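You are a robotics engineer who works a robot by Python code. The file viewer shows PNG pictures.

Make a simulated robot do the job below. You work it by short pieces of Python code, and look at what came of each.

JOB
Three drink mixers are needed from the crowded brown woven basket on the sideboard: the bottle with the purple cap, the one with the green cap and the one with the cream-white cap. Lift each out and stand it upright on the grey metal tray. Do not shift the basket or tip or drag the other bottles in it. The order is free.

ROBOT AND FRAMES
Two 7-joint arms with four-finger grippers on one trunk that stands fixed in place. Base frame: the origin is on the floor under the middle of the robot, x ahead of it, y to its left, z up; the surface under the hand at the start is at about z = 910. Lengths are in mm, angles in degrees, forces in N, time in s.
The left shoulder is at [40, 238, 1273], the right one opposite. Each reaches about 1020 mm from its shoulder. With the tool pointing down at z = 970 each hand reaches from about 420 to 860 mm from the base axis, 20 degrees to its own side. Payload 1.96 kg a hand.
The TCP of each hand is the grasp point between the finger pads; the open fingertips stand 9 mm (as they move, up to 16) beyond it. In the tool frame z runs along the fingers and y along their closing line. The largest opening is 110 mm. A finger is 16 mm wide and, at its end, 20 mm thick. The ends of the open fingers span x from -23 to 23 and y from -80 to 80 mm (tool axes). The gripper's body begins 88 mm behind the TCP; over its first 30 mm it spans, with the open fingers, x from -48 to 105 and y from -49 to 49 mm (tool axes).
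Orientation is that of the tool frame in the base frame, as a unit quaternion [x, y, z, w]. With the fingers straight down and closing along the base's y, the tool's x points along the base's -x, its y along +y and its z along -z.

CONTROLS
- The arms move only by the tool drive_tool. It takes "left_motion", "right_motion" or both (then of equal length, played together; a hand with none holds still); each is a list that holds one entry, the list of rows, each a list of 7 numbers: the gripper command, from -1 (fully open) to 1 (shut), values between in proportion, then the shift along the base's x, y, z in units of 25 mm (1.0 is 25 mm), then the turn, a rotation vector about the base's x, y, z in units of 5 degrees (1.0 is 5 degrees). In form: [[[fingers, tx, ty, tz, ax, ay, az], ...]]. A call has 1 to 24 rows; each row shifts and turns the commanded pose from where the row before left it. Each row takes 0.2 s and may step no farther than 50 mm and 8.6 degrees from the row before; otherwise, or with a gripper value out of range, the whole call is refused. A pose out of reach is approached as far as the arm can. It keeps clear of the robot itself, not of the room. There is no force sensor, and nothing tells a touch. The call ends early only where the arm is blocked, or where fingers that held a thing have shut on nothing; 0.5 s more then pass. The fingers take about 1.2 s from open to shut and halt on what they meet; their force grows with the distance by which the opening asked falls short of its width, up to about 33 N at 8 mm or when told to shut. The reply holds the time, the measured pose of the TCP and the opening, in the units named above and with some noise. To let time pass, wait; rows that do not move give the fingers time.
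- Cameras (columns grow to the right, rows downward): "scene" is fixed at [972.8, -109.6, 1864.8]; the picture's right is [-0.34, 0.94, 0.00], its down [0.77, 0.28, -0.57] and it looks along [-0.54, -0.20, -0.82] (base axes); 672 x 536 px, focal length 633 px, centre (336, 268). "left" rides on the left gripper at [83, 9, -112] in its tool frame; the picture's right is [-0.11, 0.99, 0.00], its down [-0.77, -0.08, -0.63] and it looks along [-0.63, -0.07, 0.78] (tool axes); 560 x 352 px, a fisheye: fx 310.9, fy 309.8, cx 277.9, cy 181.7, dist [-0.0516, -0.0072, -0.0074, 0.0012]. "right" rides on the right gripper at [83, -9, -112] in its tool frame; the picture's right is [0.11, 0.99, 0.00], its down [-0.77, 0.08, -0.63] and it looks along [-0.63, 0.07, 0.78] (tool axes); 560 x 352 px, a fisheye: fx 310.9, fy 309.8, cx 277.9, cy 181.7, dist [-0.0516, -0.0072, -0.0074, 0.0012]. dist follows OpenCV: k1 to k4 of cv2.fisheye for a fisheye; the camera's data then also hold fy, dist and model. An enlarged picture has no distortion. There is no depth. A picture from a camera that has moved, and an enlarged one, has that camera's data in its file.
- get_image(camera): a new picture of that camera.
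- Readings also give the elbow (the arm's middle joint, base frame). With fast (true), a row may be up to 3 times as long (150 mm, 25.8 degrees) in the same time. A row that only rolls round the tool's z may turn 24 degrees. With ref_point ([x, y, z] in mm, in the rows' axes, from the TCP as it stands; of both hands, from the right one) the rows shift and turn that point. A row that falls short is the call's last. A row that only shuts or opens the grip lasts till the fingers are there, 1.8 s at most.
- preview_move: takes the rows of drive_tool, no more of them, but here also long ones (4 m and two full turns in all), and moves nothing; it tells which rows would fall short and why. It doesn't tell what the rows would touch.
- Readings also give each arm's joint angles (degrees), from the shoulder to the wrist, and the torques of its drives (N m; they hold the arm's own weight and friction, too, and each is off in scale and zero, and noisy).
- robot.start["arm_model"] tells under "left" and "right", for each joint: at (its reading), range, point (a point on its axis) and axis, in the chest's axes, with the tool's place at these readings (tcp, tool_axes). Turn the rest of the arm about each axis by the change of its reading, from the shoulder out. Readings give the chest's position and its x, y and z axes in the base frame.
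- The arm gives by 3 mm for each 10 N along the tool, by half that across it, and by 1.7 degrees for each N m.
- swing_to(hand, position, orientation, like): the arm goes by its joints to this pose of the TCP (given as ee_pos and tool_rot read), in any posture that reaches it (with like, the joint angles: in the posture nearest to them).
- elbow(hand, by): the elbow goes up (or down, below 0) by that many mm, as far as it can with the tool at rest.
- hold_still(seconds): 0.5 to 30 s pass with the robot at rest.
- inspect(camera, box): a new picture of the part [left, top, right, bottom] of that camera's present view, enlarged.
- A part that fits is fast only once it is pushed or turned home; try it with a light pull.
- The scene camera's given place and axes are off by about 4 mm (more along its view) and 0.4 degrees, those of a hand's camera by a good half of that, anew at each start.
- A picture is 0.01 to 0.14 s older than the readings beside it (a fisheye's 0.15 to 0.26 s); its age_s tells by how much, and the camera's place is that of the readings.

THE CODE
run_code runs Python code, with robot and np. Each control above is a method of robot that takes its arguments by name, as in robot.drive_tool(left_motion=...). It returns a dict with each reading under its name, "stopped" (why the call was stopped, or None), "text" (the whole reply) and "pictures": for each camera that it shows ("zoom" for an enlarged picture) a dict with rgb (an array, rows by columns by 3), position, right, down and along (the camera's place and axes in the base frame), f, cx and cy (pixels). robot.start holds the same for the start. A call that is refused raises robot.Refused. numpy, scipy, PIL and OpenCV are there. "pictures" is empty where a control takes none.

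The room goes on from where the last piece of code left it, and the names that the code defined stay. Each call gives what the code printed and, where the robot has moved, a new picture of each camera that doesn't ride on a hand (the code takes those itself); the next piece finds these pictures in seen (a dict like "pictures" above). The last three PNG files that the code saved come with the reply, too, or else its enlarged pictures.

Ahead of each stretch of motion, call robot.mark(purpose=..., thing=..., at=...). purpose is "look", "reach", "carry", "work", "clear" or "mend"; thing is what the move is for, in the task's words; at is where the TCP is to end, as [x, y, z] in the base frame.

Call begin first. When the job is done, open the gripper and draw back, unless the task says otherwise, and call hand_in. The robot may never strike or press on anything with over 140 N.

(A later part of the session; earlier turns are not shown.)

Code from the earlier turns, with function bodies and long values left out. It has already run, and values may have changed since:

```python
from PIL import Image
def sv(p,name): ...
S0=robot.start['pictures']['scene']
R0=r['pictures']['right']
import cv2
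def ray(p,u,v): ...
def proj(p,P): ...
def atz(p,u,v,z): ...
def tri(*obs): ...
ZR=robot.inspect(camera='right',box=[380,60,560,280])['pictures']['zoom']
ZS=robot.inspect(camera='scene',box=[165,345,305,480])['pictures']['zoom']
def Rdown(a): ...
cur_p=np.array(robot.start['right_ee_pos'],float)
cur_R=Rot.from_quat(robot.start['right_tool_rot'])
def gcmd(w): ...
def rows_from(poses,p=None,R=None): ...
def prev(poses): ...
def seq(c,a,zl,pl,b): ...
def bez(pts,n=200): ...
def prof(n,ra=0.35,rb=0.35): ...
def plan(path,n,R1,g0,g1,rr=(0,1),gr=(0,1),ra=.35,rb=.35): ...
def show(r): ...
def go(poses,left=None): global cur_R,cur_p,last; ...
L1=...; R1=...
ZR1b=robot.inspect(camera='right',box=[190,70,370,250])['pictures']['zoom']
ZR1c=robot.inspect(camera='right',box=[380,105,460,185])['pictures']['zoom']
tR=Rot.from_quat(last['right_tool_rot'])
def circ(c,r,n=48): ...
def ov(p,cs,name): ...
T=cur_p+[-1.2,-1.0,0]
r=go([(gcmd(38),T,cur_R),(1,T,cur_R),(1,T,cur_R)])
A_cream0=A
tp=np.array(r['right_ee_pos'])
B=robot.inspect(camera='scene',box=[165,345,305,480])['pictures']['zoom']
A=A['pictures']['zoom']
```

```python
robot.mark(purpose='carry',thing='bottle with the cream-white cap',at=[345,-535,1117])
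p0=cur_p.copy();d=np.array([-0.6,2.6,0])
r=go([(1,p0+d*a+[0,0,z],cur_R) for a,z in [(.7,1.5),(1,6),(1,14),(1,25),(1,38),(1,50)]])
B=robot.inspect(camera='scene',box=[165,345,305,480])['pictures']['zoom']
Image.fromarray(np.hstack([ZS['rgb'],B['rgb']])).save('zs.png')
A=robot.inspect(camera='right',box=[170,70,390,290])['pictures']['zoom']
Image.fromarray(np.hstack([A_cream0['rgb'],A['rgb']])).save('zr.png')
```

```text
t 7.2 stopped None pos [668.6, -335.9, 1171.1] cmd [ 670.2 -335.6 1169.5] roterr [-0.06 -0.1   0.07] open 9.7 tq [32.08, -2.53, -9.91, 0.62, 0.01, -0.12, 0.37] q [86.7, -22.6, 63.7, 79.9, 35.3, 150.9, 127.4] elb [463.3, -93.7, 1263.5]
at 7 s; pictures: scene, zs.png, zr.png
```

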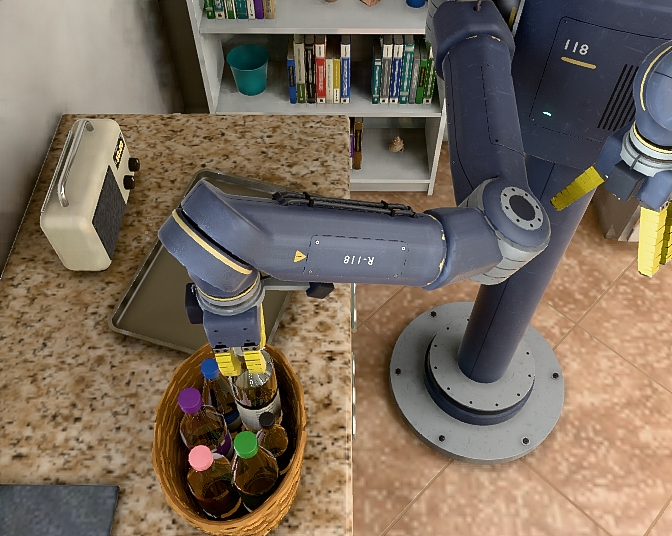

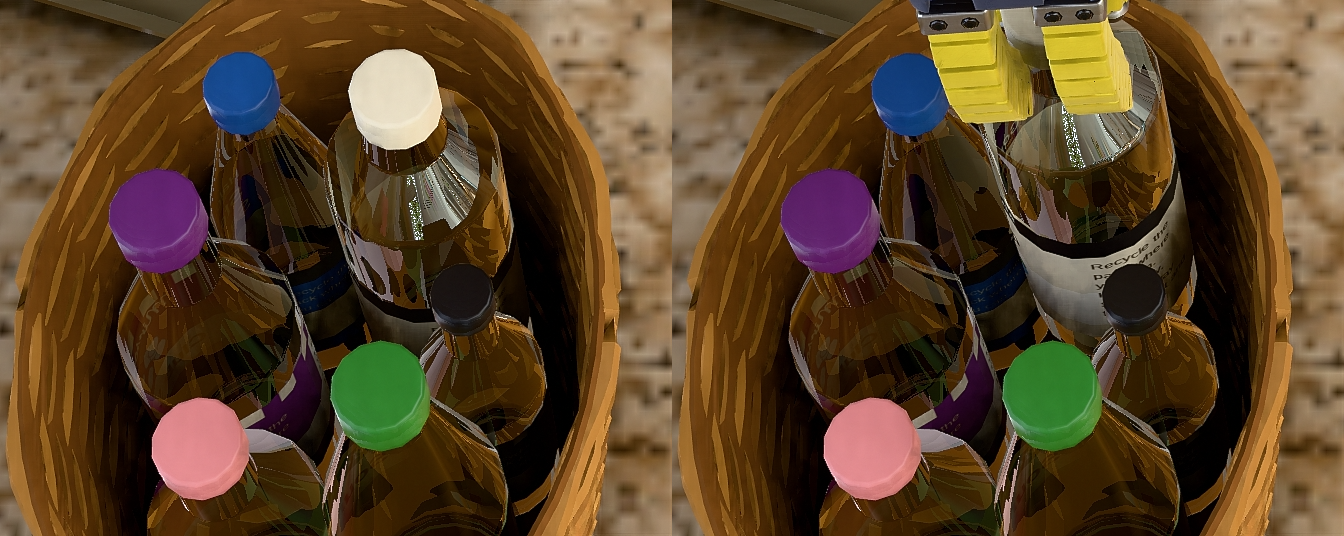

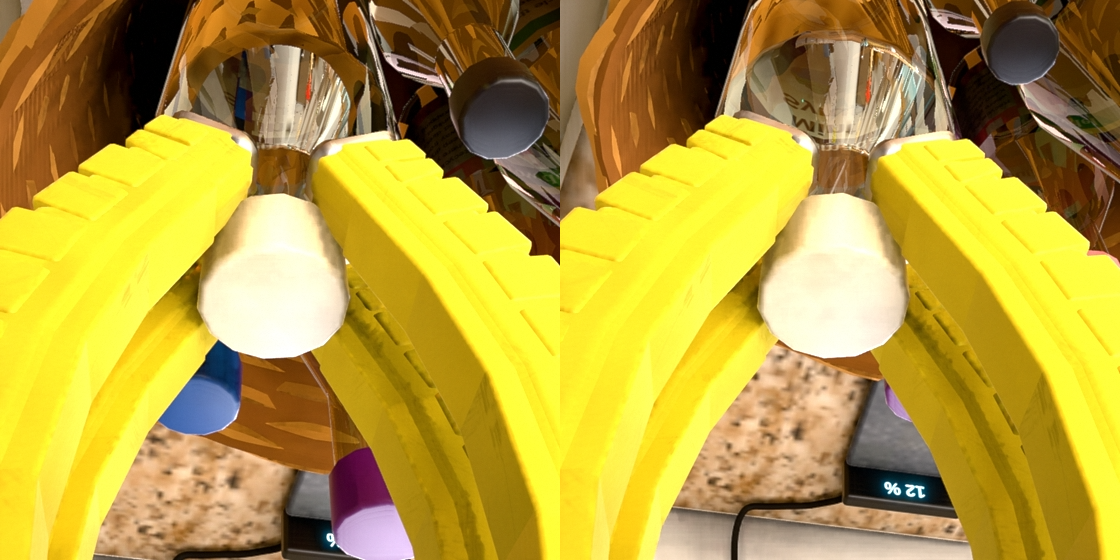

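```python
def carry_path(p,zs,ztop,T,mid=None):
    a=np.array([p[0],p[1],zs]);T=np.array(T,float)
    m=(np.array(p[:2])*.45+T[:2]*.55) if mid is None else np.array(mid)
    return np.vstack([bez([p,a],50),bez([a,[p[0],p[1],ztop],[m[0],m[1],ztop],[T[0],T[1],zs-10],T])[1:]])
T=[305,-540,1142]
ps=plan(carry_path(cur_p,1312,1365,T),24,Rdown(25),1,1,ra=.3,rb=.3)
print(np.array([p[1] for p in ps]));print(np.linalg.norm(np.array(rows_from(ps))[:,1:4],axis=1)*25)
pv=prev(ps)
if 'every row' in pv['text']:
    robot.mark(purpose='carry',thing='bottle with the cream-white cap',at=[305,-540,1117])
    r=go(ps)
    def box(p,P,w,h=None):
        u,v=proj(p,P)[0];h=h or w;H,W=p['rgb'].shape[:2]
        return [int(max(0,u-w)),int(max(0,v-h)),int(min(W,u+w)),int(min(H,v+h))]
    ZB=robot.inspect(camera='scene',box=box(S0,[305,-540,1000],70,60))['pictures']['zoom'];sv(ZB,'zs.png')
    ZLB=robot.inspect(camera='left',box=box(L1,[305,-540,950],55))['pictures']['zoom'];sv(ZLB,'zl.png')
    R2=robot.get_image(camera='right')['pictures']['right'];sv(R2,'r.png')
```

```text
[[ 670.2  -335.6  1171.1 ]
 [ 670.2  -335.6  1178.22]
 [ 670.2  -335.6  1192.61]
 [ 670.2  -335.6  1214.67]
 [ 670.2  -335.6  1243.68]
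 [ 670.2  -335.6  1278.05]
 [ 669.85 -335.8  1315.52]
 [ 644.09 -350.21 1337.28]
 [ 611.32 -368.56 1344.19]
 [ 577.98 -387.21 1345.73]
 [ 544.65 -405.87 1343.81]
 [ 511.55 -424.4  1339.02]
 [ 478.83 -442.71 1331.47]
 [ 446.73 -460.67 1321.04]
 [ 415.57 -478.12 1307.38]
 [ 385.89 -494.73 1289.93]
 [ 358.58 -510.01 1268.01]
 [ 335.54 -522.91 1241.54]
 [ 319.26 -532.02 1212.87]
 [ 310.14 -537.12 1186.02]
 [ 306.3  -539.27 1164.61]
 [ 305.18 -539.9  1150.46]
 [ 305.01 -539.99 1143.5 ]
 [ 305.   -540.   1142.  ]]
[ 1.6   7.12 14.4  22.06 29.01 34.37 37.47 36.67 38.19 38.23 38.24 38.24
 38.24 38.24 38.23 38.23 38.21 37.39 34.2  28.81 21.86 14.21  6.96  1.5 ]
every row is in reach
t 12.3 stopped None pos [305.0, -541.8, 1141.5] cmd [ 305. -540. 1142.] roterr [-0.03 -0.25  0.16] open 9.7 tq [21.51, -3.18, -10.49, -2.6, -0.04, -0.12, 0.39] q [99.4, -3.7, 80.8, 128.1, 40.0, 112.3, 82.8] elb [475.1, -243.1, 1352.7]
at 12 s; pictures: scene, zs.png, zl.png, r.png
```

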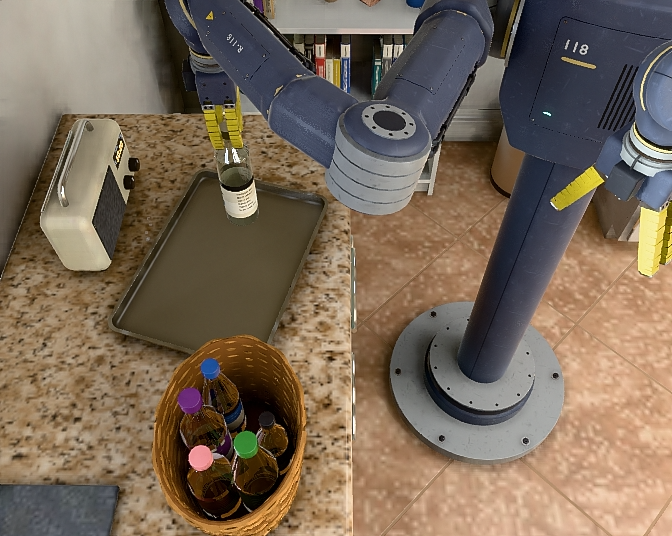

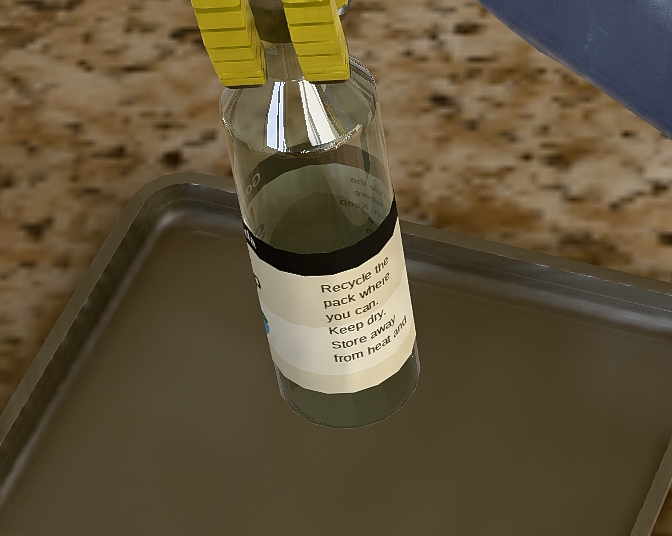

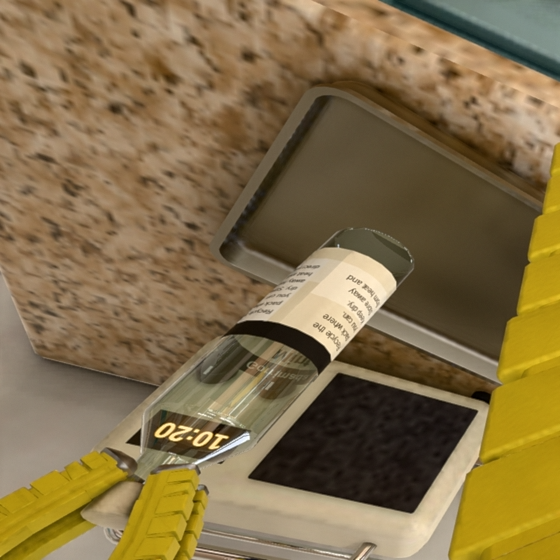

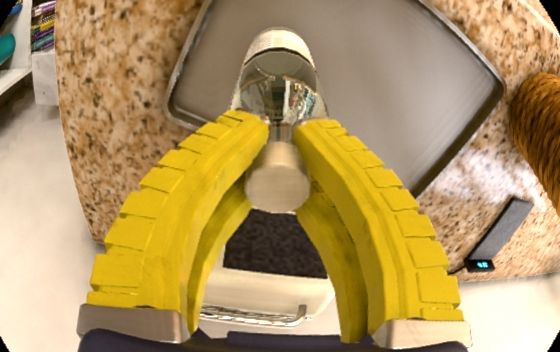

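```python
tp=np.array(last['right_ee_pos'])
cs=[([tp[0],tp[1],z],31,c) for z,c in [(930,(255,0,0)),(940,(0,255,255)),(1095,(0,255,0))]]
a=ov(ZB,cs,'a.png');b=ov(ZLB,cs,'b.png')
print('base',tri((ZB,349,378),(ZLB,371,261)))
print('shoulder',tri((ZB,299,104),(ZLB,201,425)))
# counter height from the granite's texture: two right-camera views and the scene view
def ortho(p,z,xr,yr,res=1.):
    X,Y=np.meshgrid(np.arange(*xr,res),np.arange(*yr,res));uv=proj(p,np.stack([X.ravel(),Y.ravel(),np.full(X.size,z)],1)).astype(np.float32)
    g=cv2.cvtColor(p['rgb'],cv2.COLOR_RGB2GRAY).astype(np.float32)
    o=cv2.remap(g,uv[:,0].reshape(X.shape),uv[:,1].reshape(X.shape),cv2.INTER_CUBIC);return cv2.GaussianBlur(o,(0,0),1.5)-cv2.GaussianBlur(o,(0,0),10)
def height(p,q,xr,yr):
    out=[]
    for z in np.arange(890,932,1.):
        out.append((np.corrcoef(ortho(p,z,xr,yr).ravel(),ortho(q,z,xr,yr).ravel())[0,1],z))
    return max(out)
print(height(R0,R2,(605,660),(-640,-500)),height(R0,S0,(610,760),(-700,-520)),height(R0,R1,(470,570),(-720,-680)))
```

```text
base (array([ 315.3, -537.8,  950.1]), [3.2, 3.2])
shoulder (array([ 309.5, -540.9, 1100.1]), [0.8, 0.8])
(np.float64(0.25826796983748185), np.float64(917.0)) (np.float64(0.514438212098968), np.float64(903.0)) (np.float64(0.44708671747822604), np.float64(905.0))
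at 12 s; pictures: a.png, b.png
```

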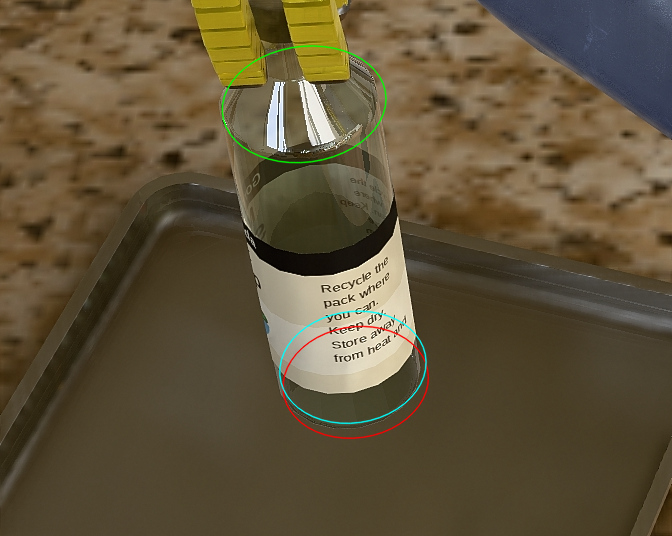

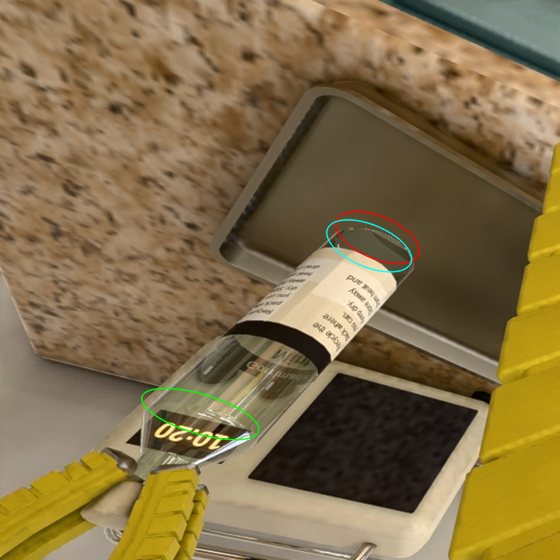

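```python
ZLC=robot.inspect(camera='left',box=box(L1,[305,-540,1060],62))['pictures']['zoom']
cs=[([tp[0],tp[1],z],rr,c) for z,rr,c in [(940,30,(0,255,255)),(1100,30,(0,255,0)),(1151.4,14.5,(255,0,0))]]
Image.fromarray(ov(ZLC,cs,None)).resize((1120,1120),Image.BICUBIC).save('a.png')
A=robot.inspect(camera='right',box=[180,15,380,215])['pictures']['zoom']
cc=tp+Rdown(25).apply([-3.3,0.4,0])
cs=[([cc[0],cc[1],z],rr,c) for z,rr,c in [(940,30,(0,255,255)),(1100,30,(0,255,0)),(1151.4,14.5,(255,0,0))]]
ov(A,cs,'b.png');A_h=A
```

```text
at 12 s; pictures: a.png, b.png
```

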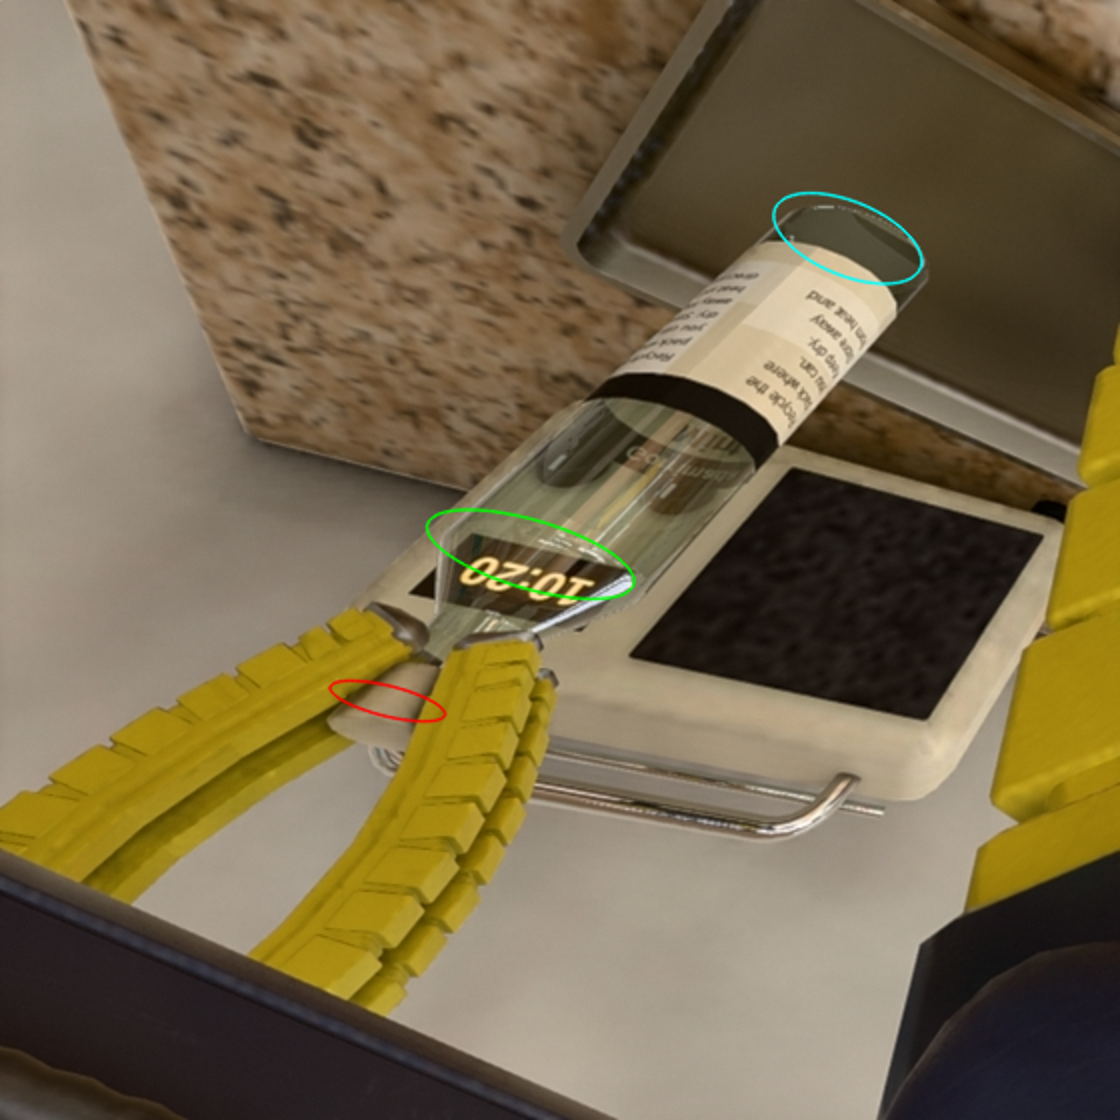

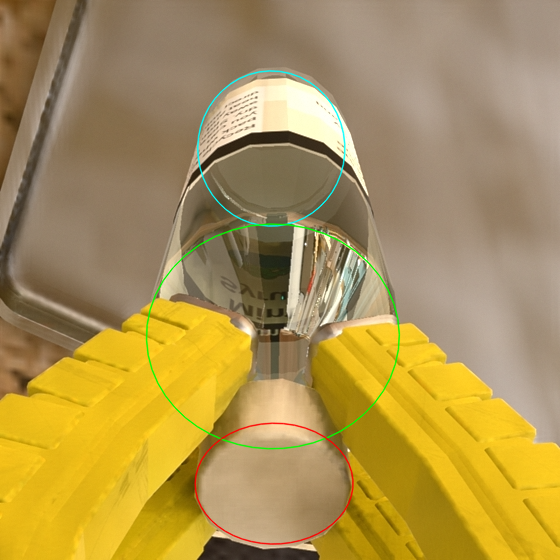

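```python
r=go(plan(bez([cur_p,[305,-540,1114]]),5,cur_R,1,1,ra=.3,rb=.6))
ZB2=robot.inspect(camera='scene',box=box(S0,[305,-540,1000],70,60))['pictures']['zoom'];sv(ZB2,'zs.png')
ZLB2=robot.inspect(camera='left',box=box(L1,[305,-540,950],55))['pictures']['zoom']
tp=np.array(r['right_ee_pos']);ov(ZLB2,[([tp[0],tp[1],tp[2]-201.5],31,(0,255,255))],'zl.png')
A=robot.inspect(camera='right',box=[180,15,380,215])['pictures']['zoom'];Image.fromarray(np.hstack([A_h['rgb'],A['rgb']])).save('zr.png')
```

```text
t 13.6 stopped None pos [305.1, -538.9, 1116.9] cmd [ 305. -540. 1114.] roterr [-0.18 -0.29  0.16] open 9.7 tq [19.3, -2.18, -6.88, -1.45, -0.19, 0.02, 0.45] q [96.5, -3.6, 82.5, 129.3, 43.4, 112.5, 81.8] elb [481.9, -242.7, 1326.3]
at 14 s; pictures: scene, zs.png, zl.png, zr.png
```

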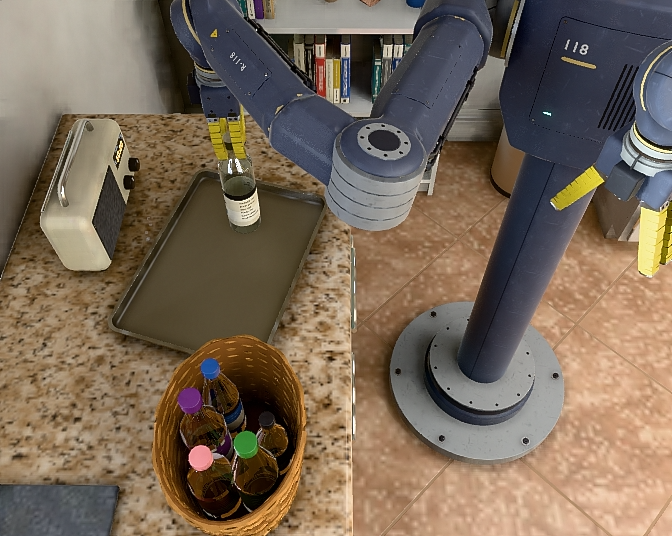

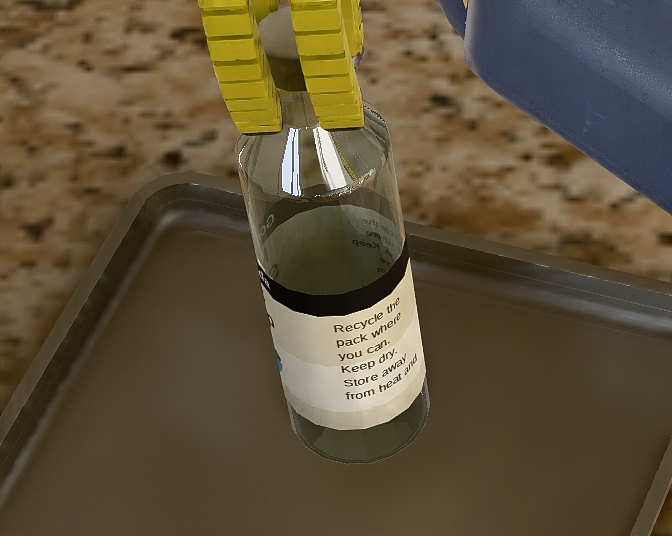

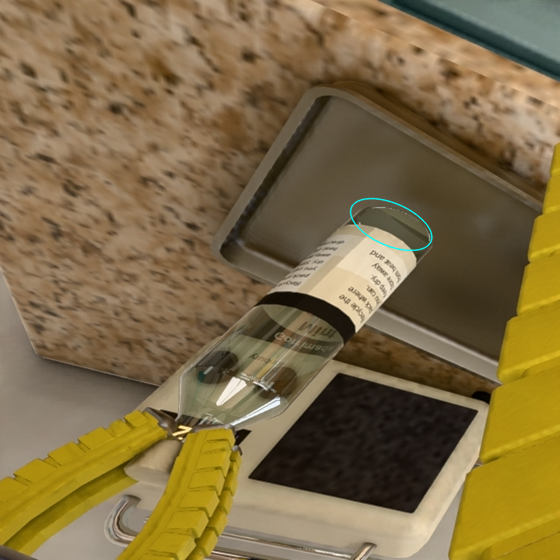

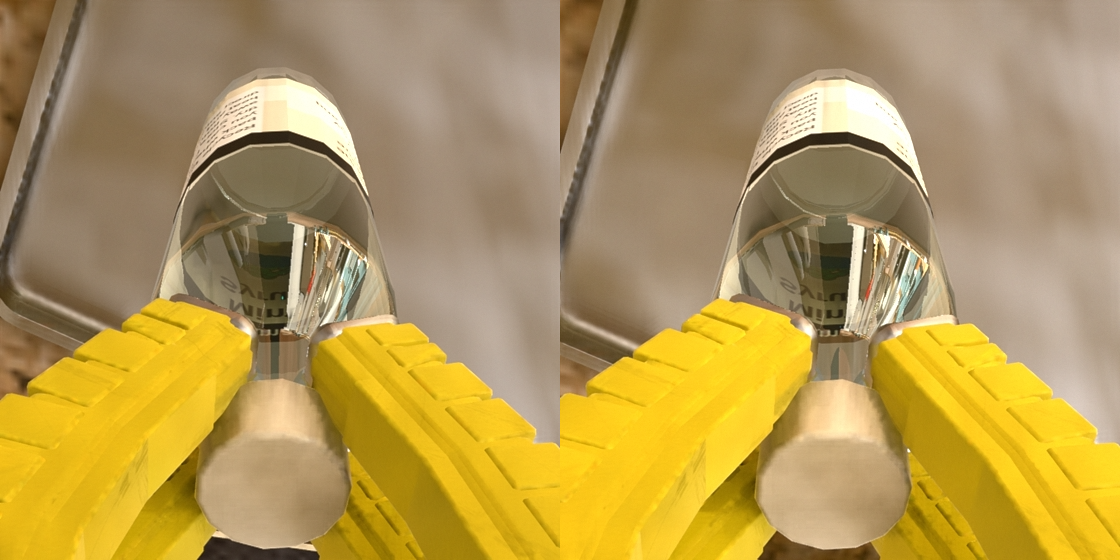

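```python
G=gcmd(58)
robot.mark(purpose='clear',thing='bottle with the cream-white cap',at=[305,-540,1114])
r=go([(G,cur_p,cur_R)])
A=robot.inspect(camera='right',box=[180,15,380,215])['pictures']['zoom'];sv(A,'a.png')
def transit(p,T,zs=1160,zt=1235):
    a=np.array([p[0],p[1],zs]);T=np.array(T,float)
    return np.vstack([bez([p,a],30),bez([a,[p[0],p[1],zt],[T[0],T[1],zt],T])[1:]])
T=[733.5,-387.5,1165]
ps=plan(transit(cur_p,T),19,Rdown(75),G,G,rr=(.14,.92),ra=.3,rb=.3)
pv=prev(ps);print(np.linalg.norm(np.array(rows_from(ps))[:,1:4],axis=1).max()*25)
if 'every row' in pv['text'] and r['right_opening']>48:
    robot.mark(purpose='reach',thing='bottle with the purple cap',at=[733.5,-387.5,1120])
    r=go(ps)
    P1=robot.inspect(camera='right',box=[190,50,370,230])['pictures']['zoom']
    tp=np.array(r['right_ee_pos']);cc=tp+cur_R.apply([-3.3,.4,0]);ov(P1,[([cc[0],cc[1],1130.3],14.7,(255,0,0))],'zr.png')
    R3=robot.get_image(camera='right')['pictures']['right'];sv(R3,'r.png')
```

```text
t 14.6 stopped None pos [303.8, -539.5, 1114.7] cmd [ 305. -540. 1114.] roterr [-0.06 -0.1   0.16] open 58.8 tq [21.83, -2.15, -8.44, -1.82, 0.01, -0.25, 0.4] q [96.0, -3.6, 82.6, 129.3, 43.8, 112.5, 81.8] elb [480.3, -240.4, 1324.9]
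every row is in reach
38.2867835463543
t 18.8 stopped None pos [733.0, -387.1, 1165.1] cmd [ 733.5 -387.5 1165. ] roterr [ 0.01  0.11 -0.06] open 58.8 tq [31.82, -2.43, -7.64, -0.5, 0.0, -0.14, 0.36] q [96.5, -13.3, 82.2, 58.5, 44.6, 126.4, 104.5] elb [477.0, -169.7, 1326.1]
at 19 s; pictures: scene, a.png, zr.png, r.png
```

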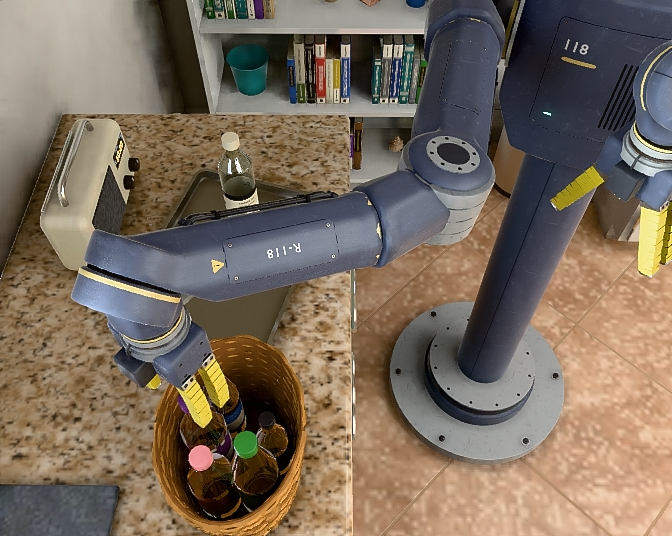

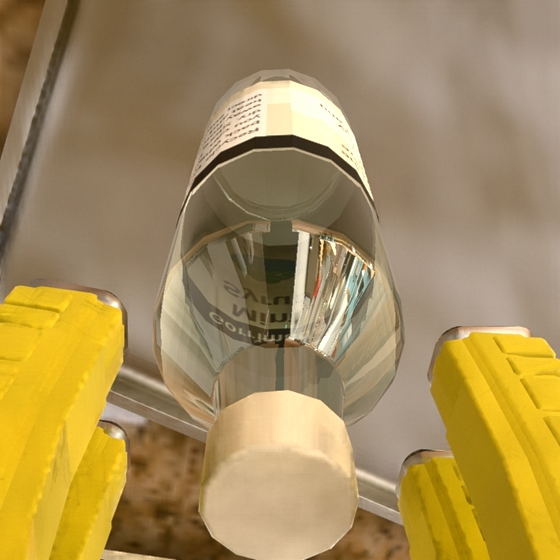

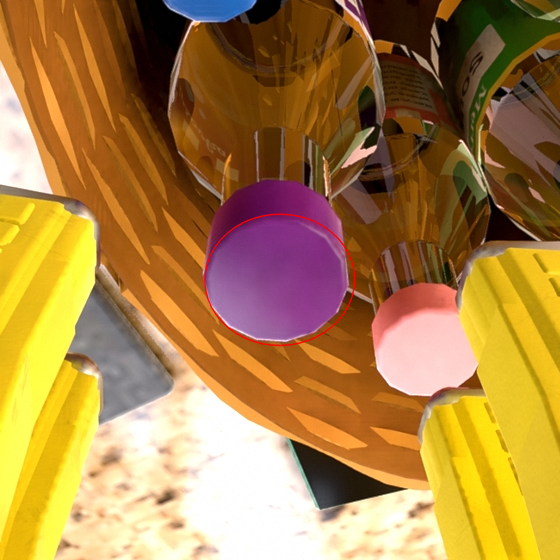

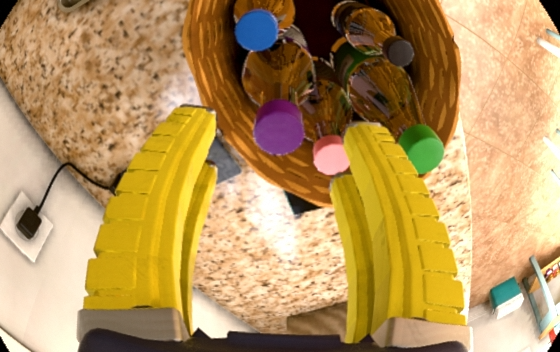

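```python
print(atz(P1,276.5,280,1130.3)-cc, tri((ZR1b,374,470),(P1,276.5,280)))
T=np.array([733.1,-388.1,1119.5])
r=go(plan(bez([cur_p,T]),5,cur_R,G,gcmd(46)))
A=robot.inspect(camera='right',box=[170,70,390,290])['pictures']['zoom']
tp=np.array(r['right_ee_pos']);cc=tp+cur_R.apply([-3.3,.4,0]);ov(A,[([cc[0],cc[1],1130.3],14,(255,255,0))],'zr.png')
```

```text
[ -0.72  -0.44 -34.8 ] (array([ 733.4, -387.9, 1132.6]), [0.7, 0.7])
t 20.3 stopped None pos [733.1, -387.7, 1121.4] cmd [ 733.1 -388.1 1119.5] roterr [ 0.01  0.11 -0.06] open 48.2 tq [30.84, -1.88, -8.84, 0.83, 0.08, -0.22, 0.4] q [92.9, -14.1, 82.7, 60.7, 49.4, 121.9, 106.3] elb [475.8, -166.3, 1298.4]
at 20 s; pictures: scene, zr.png
```

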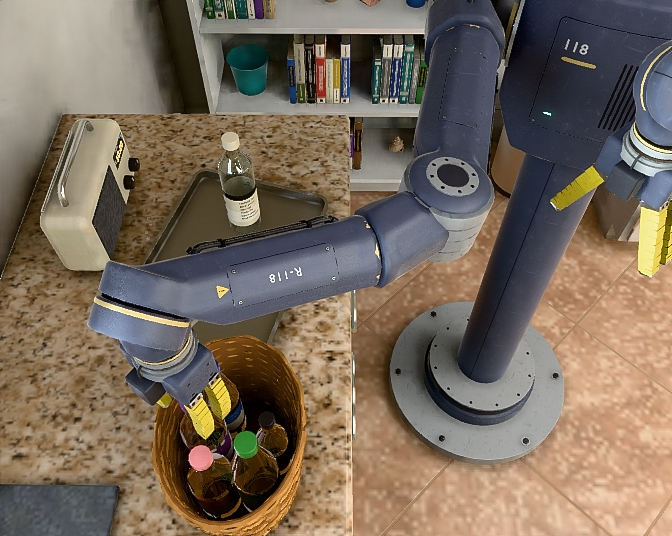

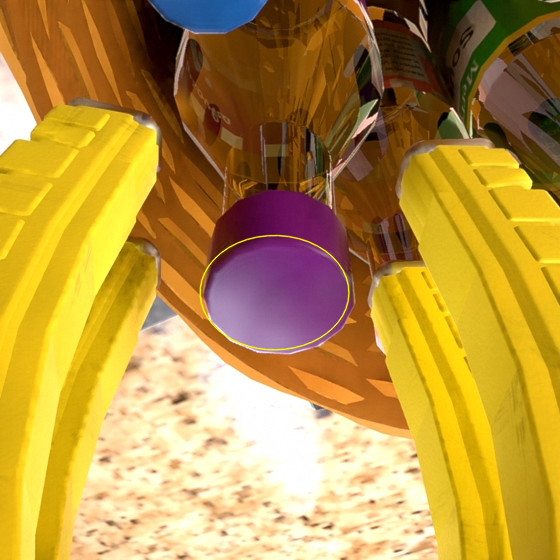

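```python
r=go([(1,cur_p,cur_R)])
grip_purple=np.array(r['right_ee_pos'])
A_p0=robot.inspect(camera='right',box=[170,70,390,290])['pictures']['zoom'];Image.fromarray(np.hstack([A['rgb'],A_p0['rgb']])).save('zr.png')
B=robot.inspect(camera='scene',box=[165,345,305,480])['pictures']['zoom']
Image.fromarray(np.hstack([ZS['rgb'],B['rgb']])).save('zs.png')
T=[410,-533,1140]
ps=plan(carry_path(cur_p,1325,1372,T),24,Rdown(75),1,1,ra=.45,rb=.25)
print(np.array([p[1] for p in ps]));print(np.linalg.norm(np.array(rows_from(ps))[:,1:4],axis=1)*25)
pv=prev(ps)
```

```text
t 22.2 stopped None pos [732.9, -388.0, 1120.9] cmd [ 733.1 -388.1 1119.5] roterr [ 0.01  0.11 -0.06] open 11.1 tq [35.33, -0.19, -9.1, -0.7, -0.18, -0.13, 0.56] q [92.9, -14.1, 82.7, 60.8, 49.4, 121.9, 106.1] elb [475.4, -162.6, 1298.0]
[[ 733.1  -388.1  1120.45]
 [ 733.1  -388.1  1124.73]
 [ 733.1  -388.1  1133.62]
 [ 733.1  -388.1  1147.83]
 [ 733.1  -388.1  1167.61]
 [ 733.1  -388.1  1192.89]
 [ 733.1  -388.1  1223.23]
 [ 733.1  -388.1  1257.92]
 [ 733.1  -388.1  1296.03]
 [ 729.34 -389.78 1335.38]
 [ 695.14 -405.12 1351.3 ]
 [ 657.41 -422.04 1354.53]
 [ 619.62 -438.99 1352.02]
 [ 582.29 -455.73 1344.99]
 [ 545.9  -472.05 1333.53]
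 [ 511.09 -487.66 1317.2 ]
 [ 478.94 -502.08 1295.33]
 [ 451.1  -514.57 1267.28]
 [ 429.93 -524.06 1233.84]
 [ 417.38 -529.69 1199.93]
 [ 411.89 -532.15 1171.44]
 [ 410.27 -532.88 1151.93]
 [ 410.01 -532.99 1142.14]
 [ 410.   -533.   1140.  ]]
[ 0.95  4.28  8.9  14.2  19.79 25.27 30.34 34.7  38.11 39.57 40.73 41.47
 41.5  41.5  41.5  41.49 41.47 41.45 40.7  36.59 29.12 19.58  9.8   2.14]
every row is in reach
at 22 s; pictures: scene, zr.png, zs.png
```

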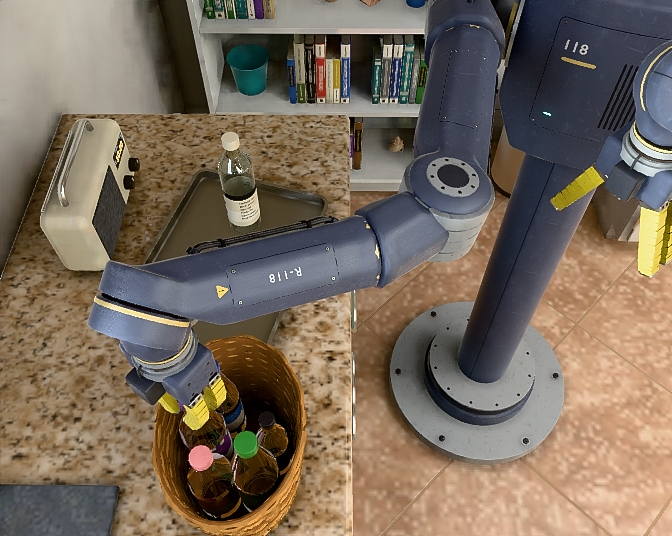

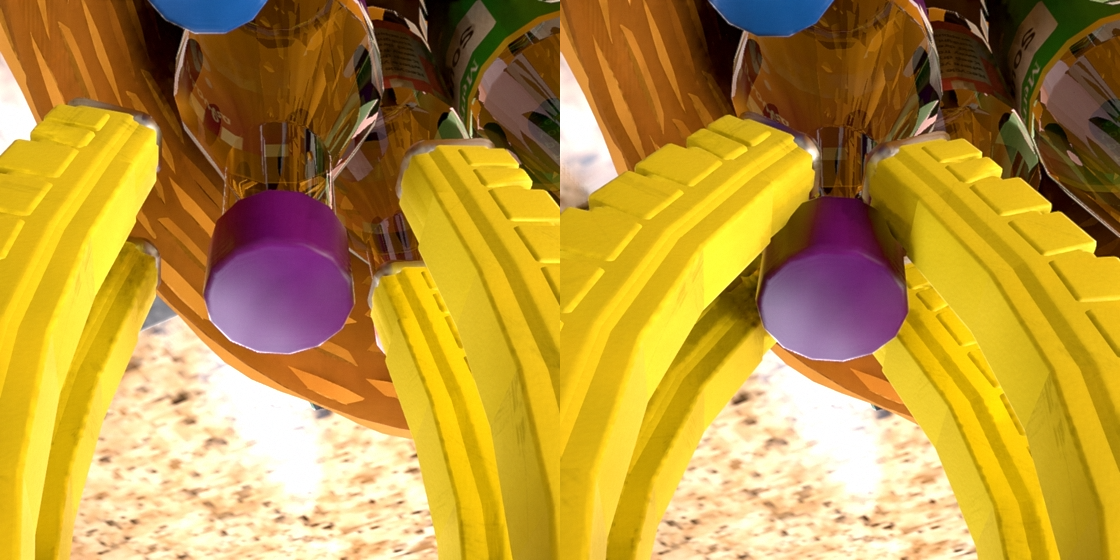

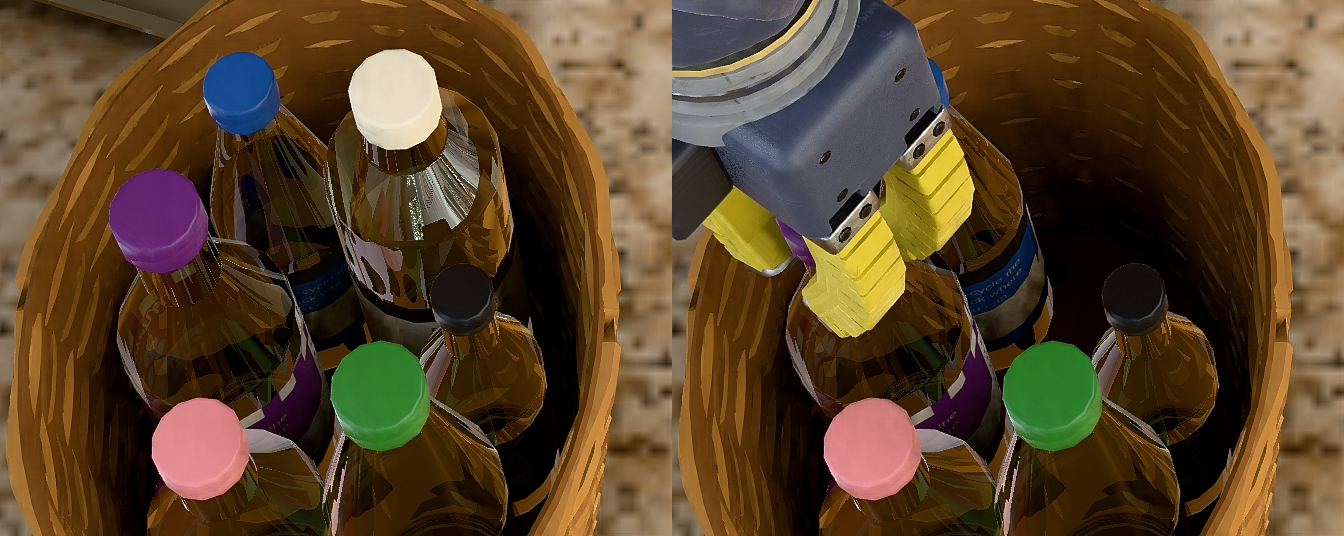

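```python
robot.mark(purpose='carry',thing='bottle with the purple cap',at=[410,-533,1116])
p0=cur_p.copy();d=np.array([0.2,1.3,0])
r=go([(1,p0+d*a+[0,0,z],cur_R) for a,z in [(.7,2),(1,7),(1,16),(1,29),(1,45),(1,60)]])
B=robot.inspect(camera='scene',box=[165,345,305,480])['pictures']['zoom']
Image.fromarray(np.hstack([ZS['rgb'],B['rgb']])).save('zs.png')
A=robot.inspect(camera='right',box=[170,70,390,290])['pictures']['zoom']
Image.fromarray(np.hstack([A_p0['rgb'],A['rgb']])).save('zr.png')
Rr=robot.get_image(camera='right')['pictures']['right'];ov(Rr,[([681,-390,1112],12,(255,0,0))],'r.png')
```

```text
t 24.5 stopped None pos [732.5, -386.2, 1180.3] cmd [ 733.3 -386.8 1179.5] roterr [ 0.    0.   -0.06] open 11.1 tq [33.12, -1.02, -9.79, -1.13, 0.02, -0.07, 0.46] q [97.9, -13.2, 82.7, 58.0, 42.8, 127.3, 104.2] elb [475.2, -171.1, 1336.6]
at 25 s; pictures: scene, zs.png, zr.png, r.png
```

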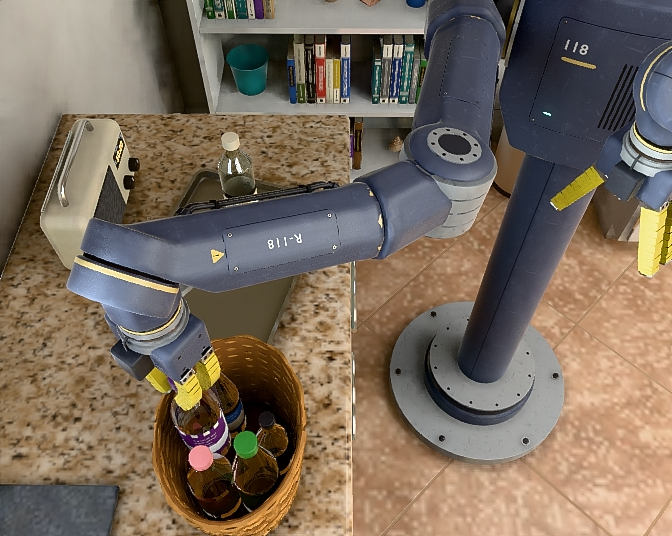

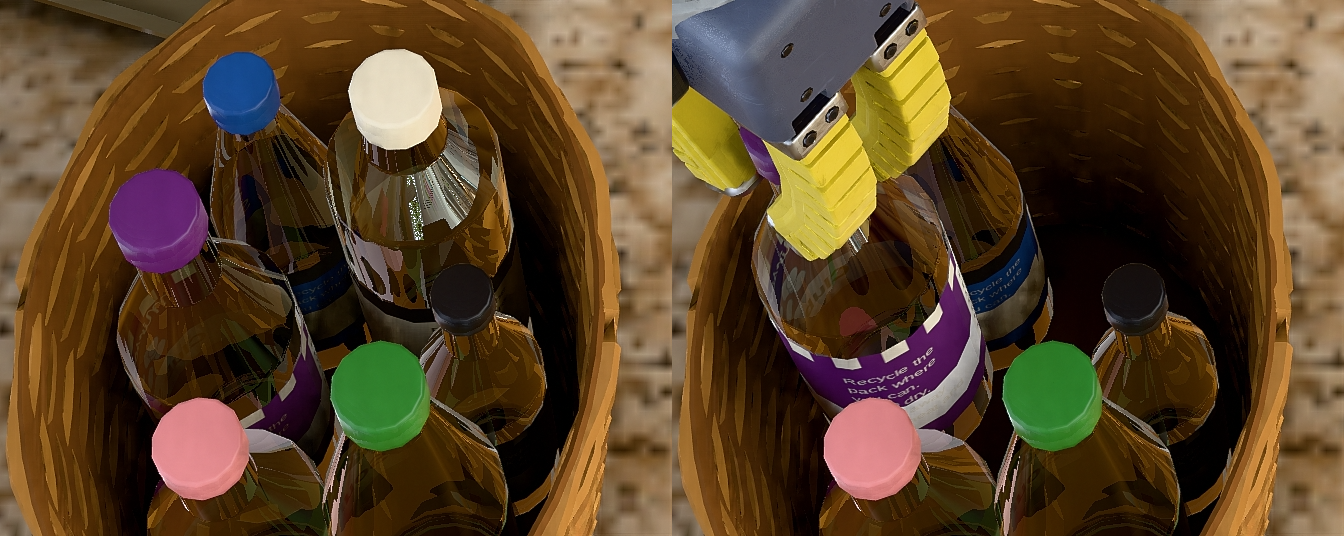

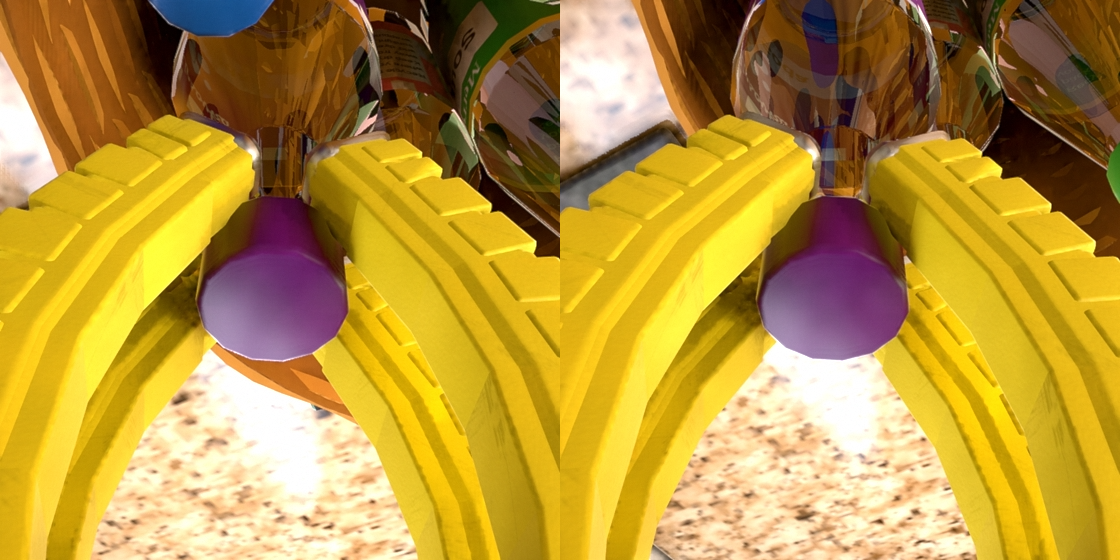

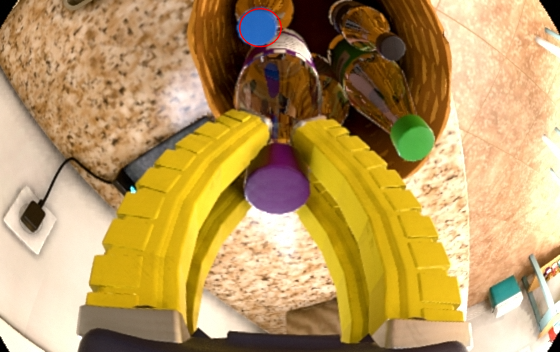

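```python
T=np.array([410,-533,1115.3])
path=np.vstack([carry_path(cur_p,1325,1372,T+[0,0,22]),bez([T+[0,0,22],T],20)[1:]])
ps=plan(path,24,cur_R,1,1,ra=.25,rb=.42)
print(np.array([p[1] for p in ps]));print(np.linalg.norm(np.array(rows_from(ps))[:,1:4],axis=1).max()*25)
pv=prev(ps)
if 'every row' in pv['text']:
    r=go(ps)
    B=robot.inspect(camera='scene',box=box(S0,[390,-535,1000],90,75))['pictures']['zoom'];sv(B,'zs.png')
    A=robot.inspect(camera='right',box=[170,70,390,290])['pictures']['zoom']
    Image.fromarray(np.hstack([A_p0['rgb'],A['rgb']])).save('zr.png')
    B=robot.inspect(camera='scene',box=[165,345,305,480])['pictures']['zoom']
    Image.fromarray(np.hstack([ZS['rgb'],B['rgb']])).save('zb.png')
```

```text
[[ 733.3  -386.8  1181.61]
 [ 733.3  -386.8  1190.94]
 [ 733.3  -386.8  1209.39]
 [ 733.3  -386.8  1236.72]
 [ 733.3  -386.8  1270.97]
 [ 733.3  -386.8  1308.98]
 [ 721.51 -392.13 1342.2 ]
 [ 687.78 -407.39 1352.55]
 [ 652.64 -423.27 1354.46]
 [ 617.54 -439.15 1351.66]
 [ 582.87 -454.83 1344.98]
 [ 549.01 -470.14 1334.45]
 [ 516.47 -484.85 1319.75]
 [ 486.07 -498.6  1300.33]
 [ 459.22 -510.74 1275.88]
 [ 438.01 -520.34 1247.42]
 [ 423.51 -526.89 1217.41]
 [ 415.16 -530.67 1188.76]
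 [ 411.29 -532.42 1163.82]
 [ 410.08 -532.96 1143.92]
 [ 410.   -533.   1129.54]
 [ 410.   -533.   1120.53]
 [ 410.   -533.   1116.22]
 [ 410.   -533.   1115.3 ]]
38.62851470980625
every row is in reach
t 29.6 stopped None pos [410.4, -531.6, 1117.3] cmd [ 410.  -533.  1115.3] roterr [ 0.01  0.11 -0.06] open 10.6 tq [24.99, -3.6, -9.99, -2.78, -0.08, -0.14, 0.36] q [102.3, -10.1, 91.4, 116.4, 46.6, 103.0, 57.0] elb [471.7, -192.6, 1366.9]
at 30 s; pictures: scene, zs.png, zr.png, zb.png
```

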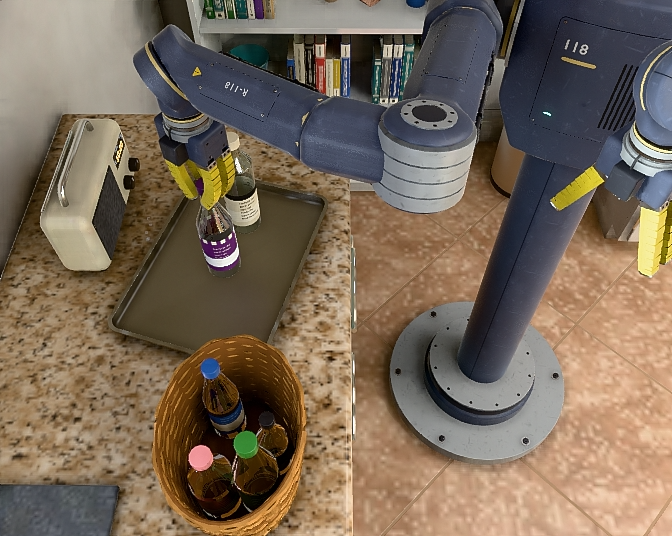

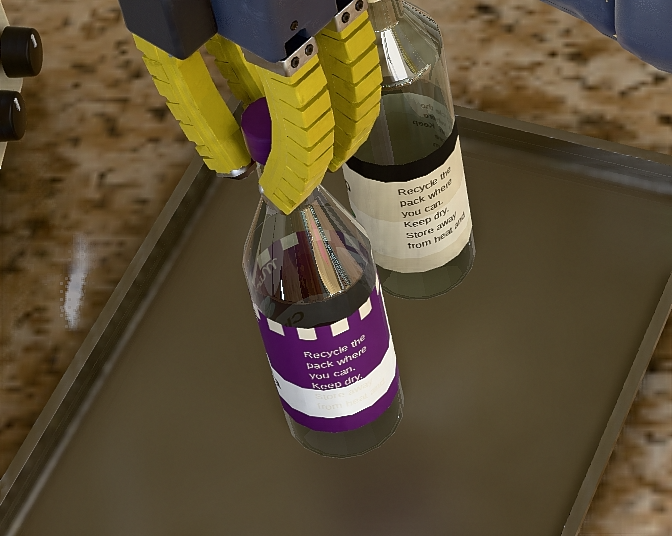

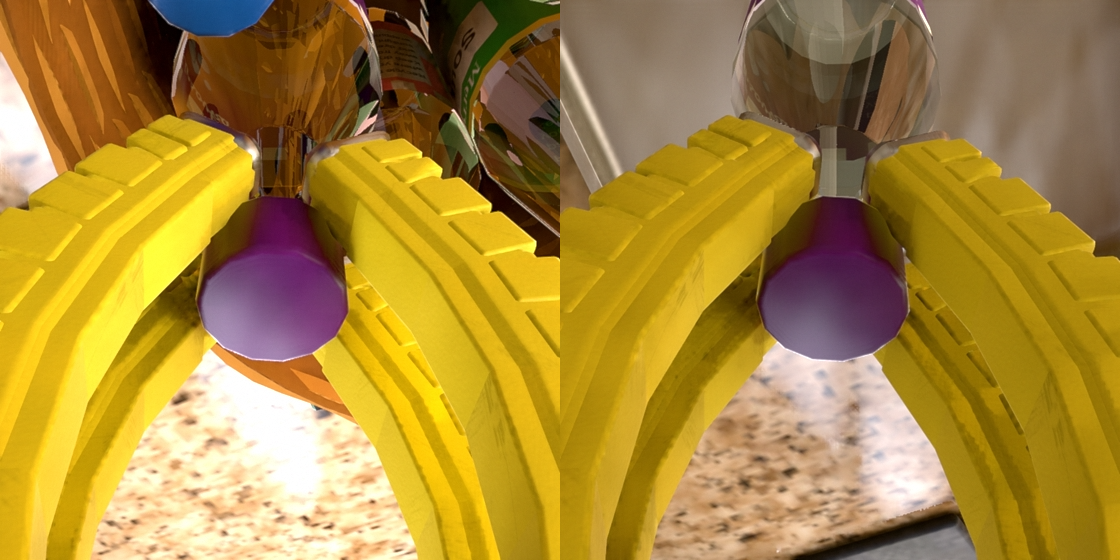

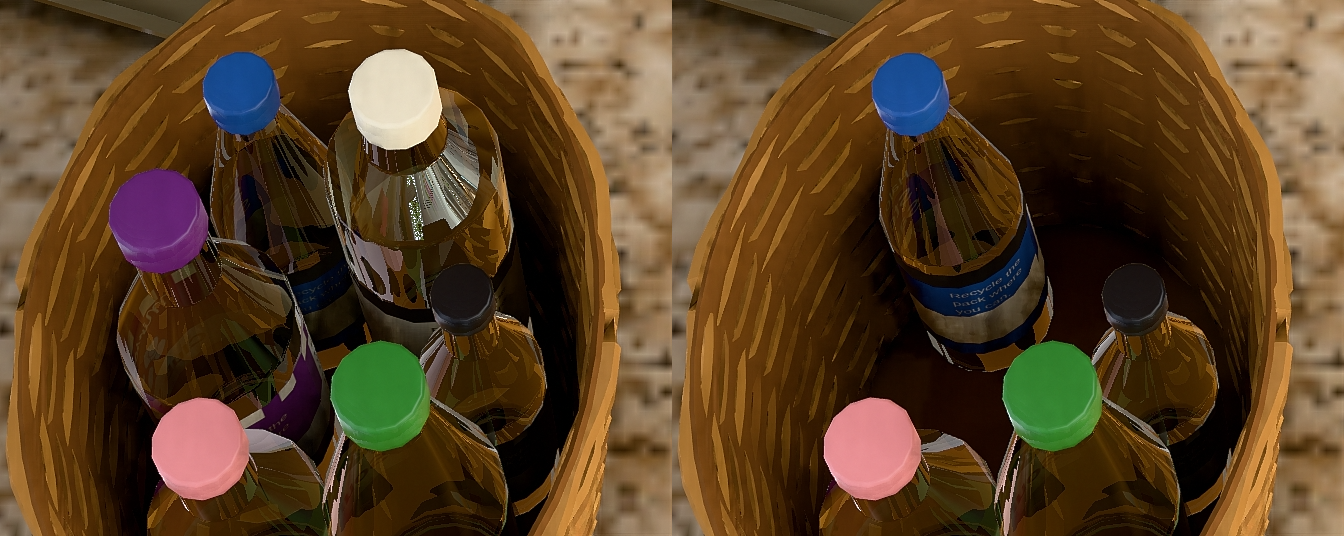

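```python
T=[759.3,-298,1165]
ps=plan(transit(cur_p,T),18,Rdown(75),G,G,ra=.3,rb=.3)
pv=prev(ps+[(1,[759.3,-298,1119],cur_R),(1,[759.3,-298,1320],cur_R),(1,[730,-325,1345],cur_R),(1,[650,-400,1350],cur_R),(1,[515,-527,1200],cur_R)])
if 'every row' in pv['text']:
    robot.mark(purpose='clear',thing='bottle with the purple cap',at=cur_p.tolist())
    r=go([(G,cur_p,cur_R)])
    if r['right_opening']>48:
        robot.mark(purpose='reach',thing='bottle with the green cap',at=[759.3,-298,1120])
        r=go(ps)
        G1=robot.inspect(camera='right',box=[190,50,370,230])['pictures']['zoom']
        tp=np.array(r['right_ee_pos']);cc=tp+cur_R.apply([-3.3,.2,0]);ov(G1,[([cc[0],cc[1],1130.3],14.3,(255,0,0))],'zr.png')
        R4=robot.get_image(camera='right')['pictures']['right'];sv(R4,'r.png')
```

```text
every row is in reach
t 30.5 stopped None pos [410.6, -531.7, 1117.4] cmd [ 410.  -533.  1115.3] roterr [ 0.01  0.11 -0.06] open 58.8 tq [23.85, -2.91, -9.01, -2.72, -0.04, -0.13, 0.33] q [102.2, -10.1, 91.4, 116.4, 46.6, 103.1, 57.0] elb [471.7, -192.6, 1366.9]
t 34.4 stopped None pos [758.4, -297.0, 1166.4] cmd [ 759.3 -298.  1165. ] roterr [ 0.01  0.11 -0.06] open 58.8 tq [31.75, -1.51, -7.71, -0.71, -0.05, -0.29, 0.34] q [96.0, -18.6, 81.2, 54.1, 46.0, 127.8, 113.5] elb [469.0, -129.9, 1324.1]
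at 34 s; pictures: scene, zr.png, r.png
```

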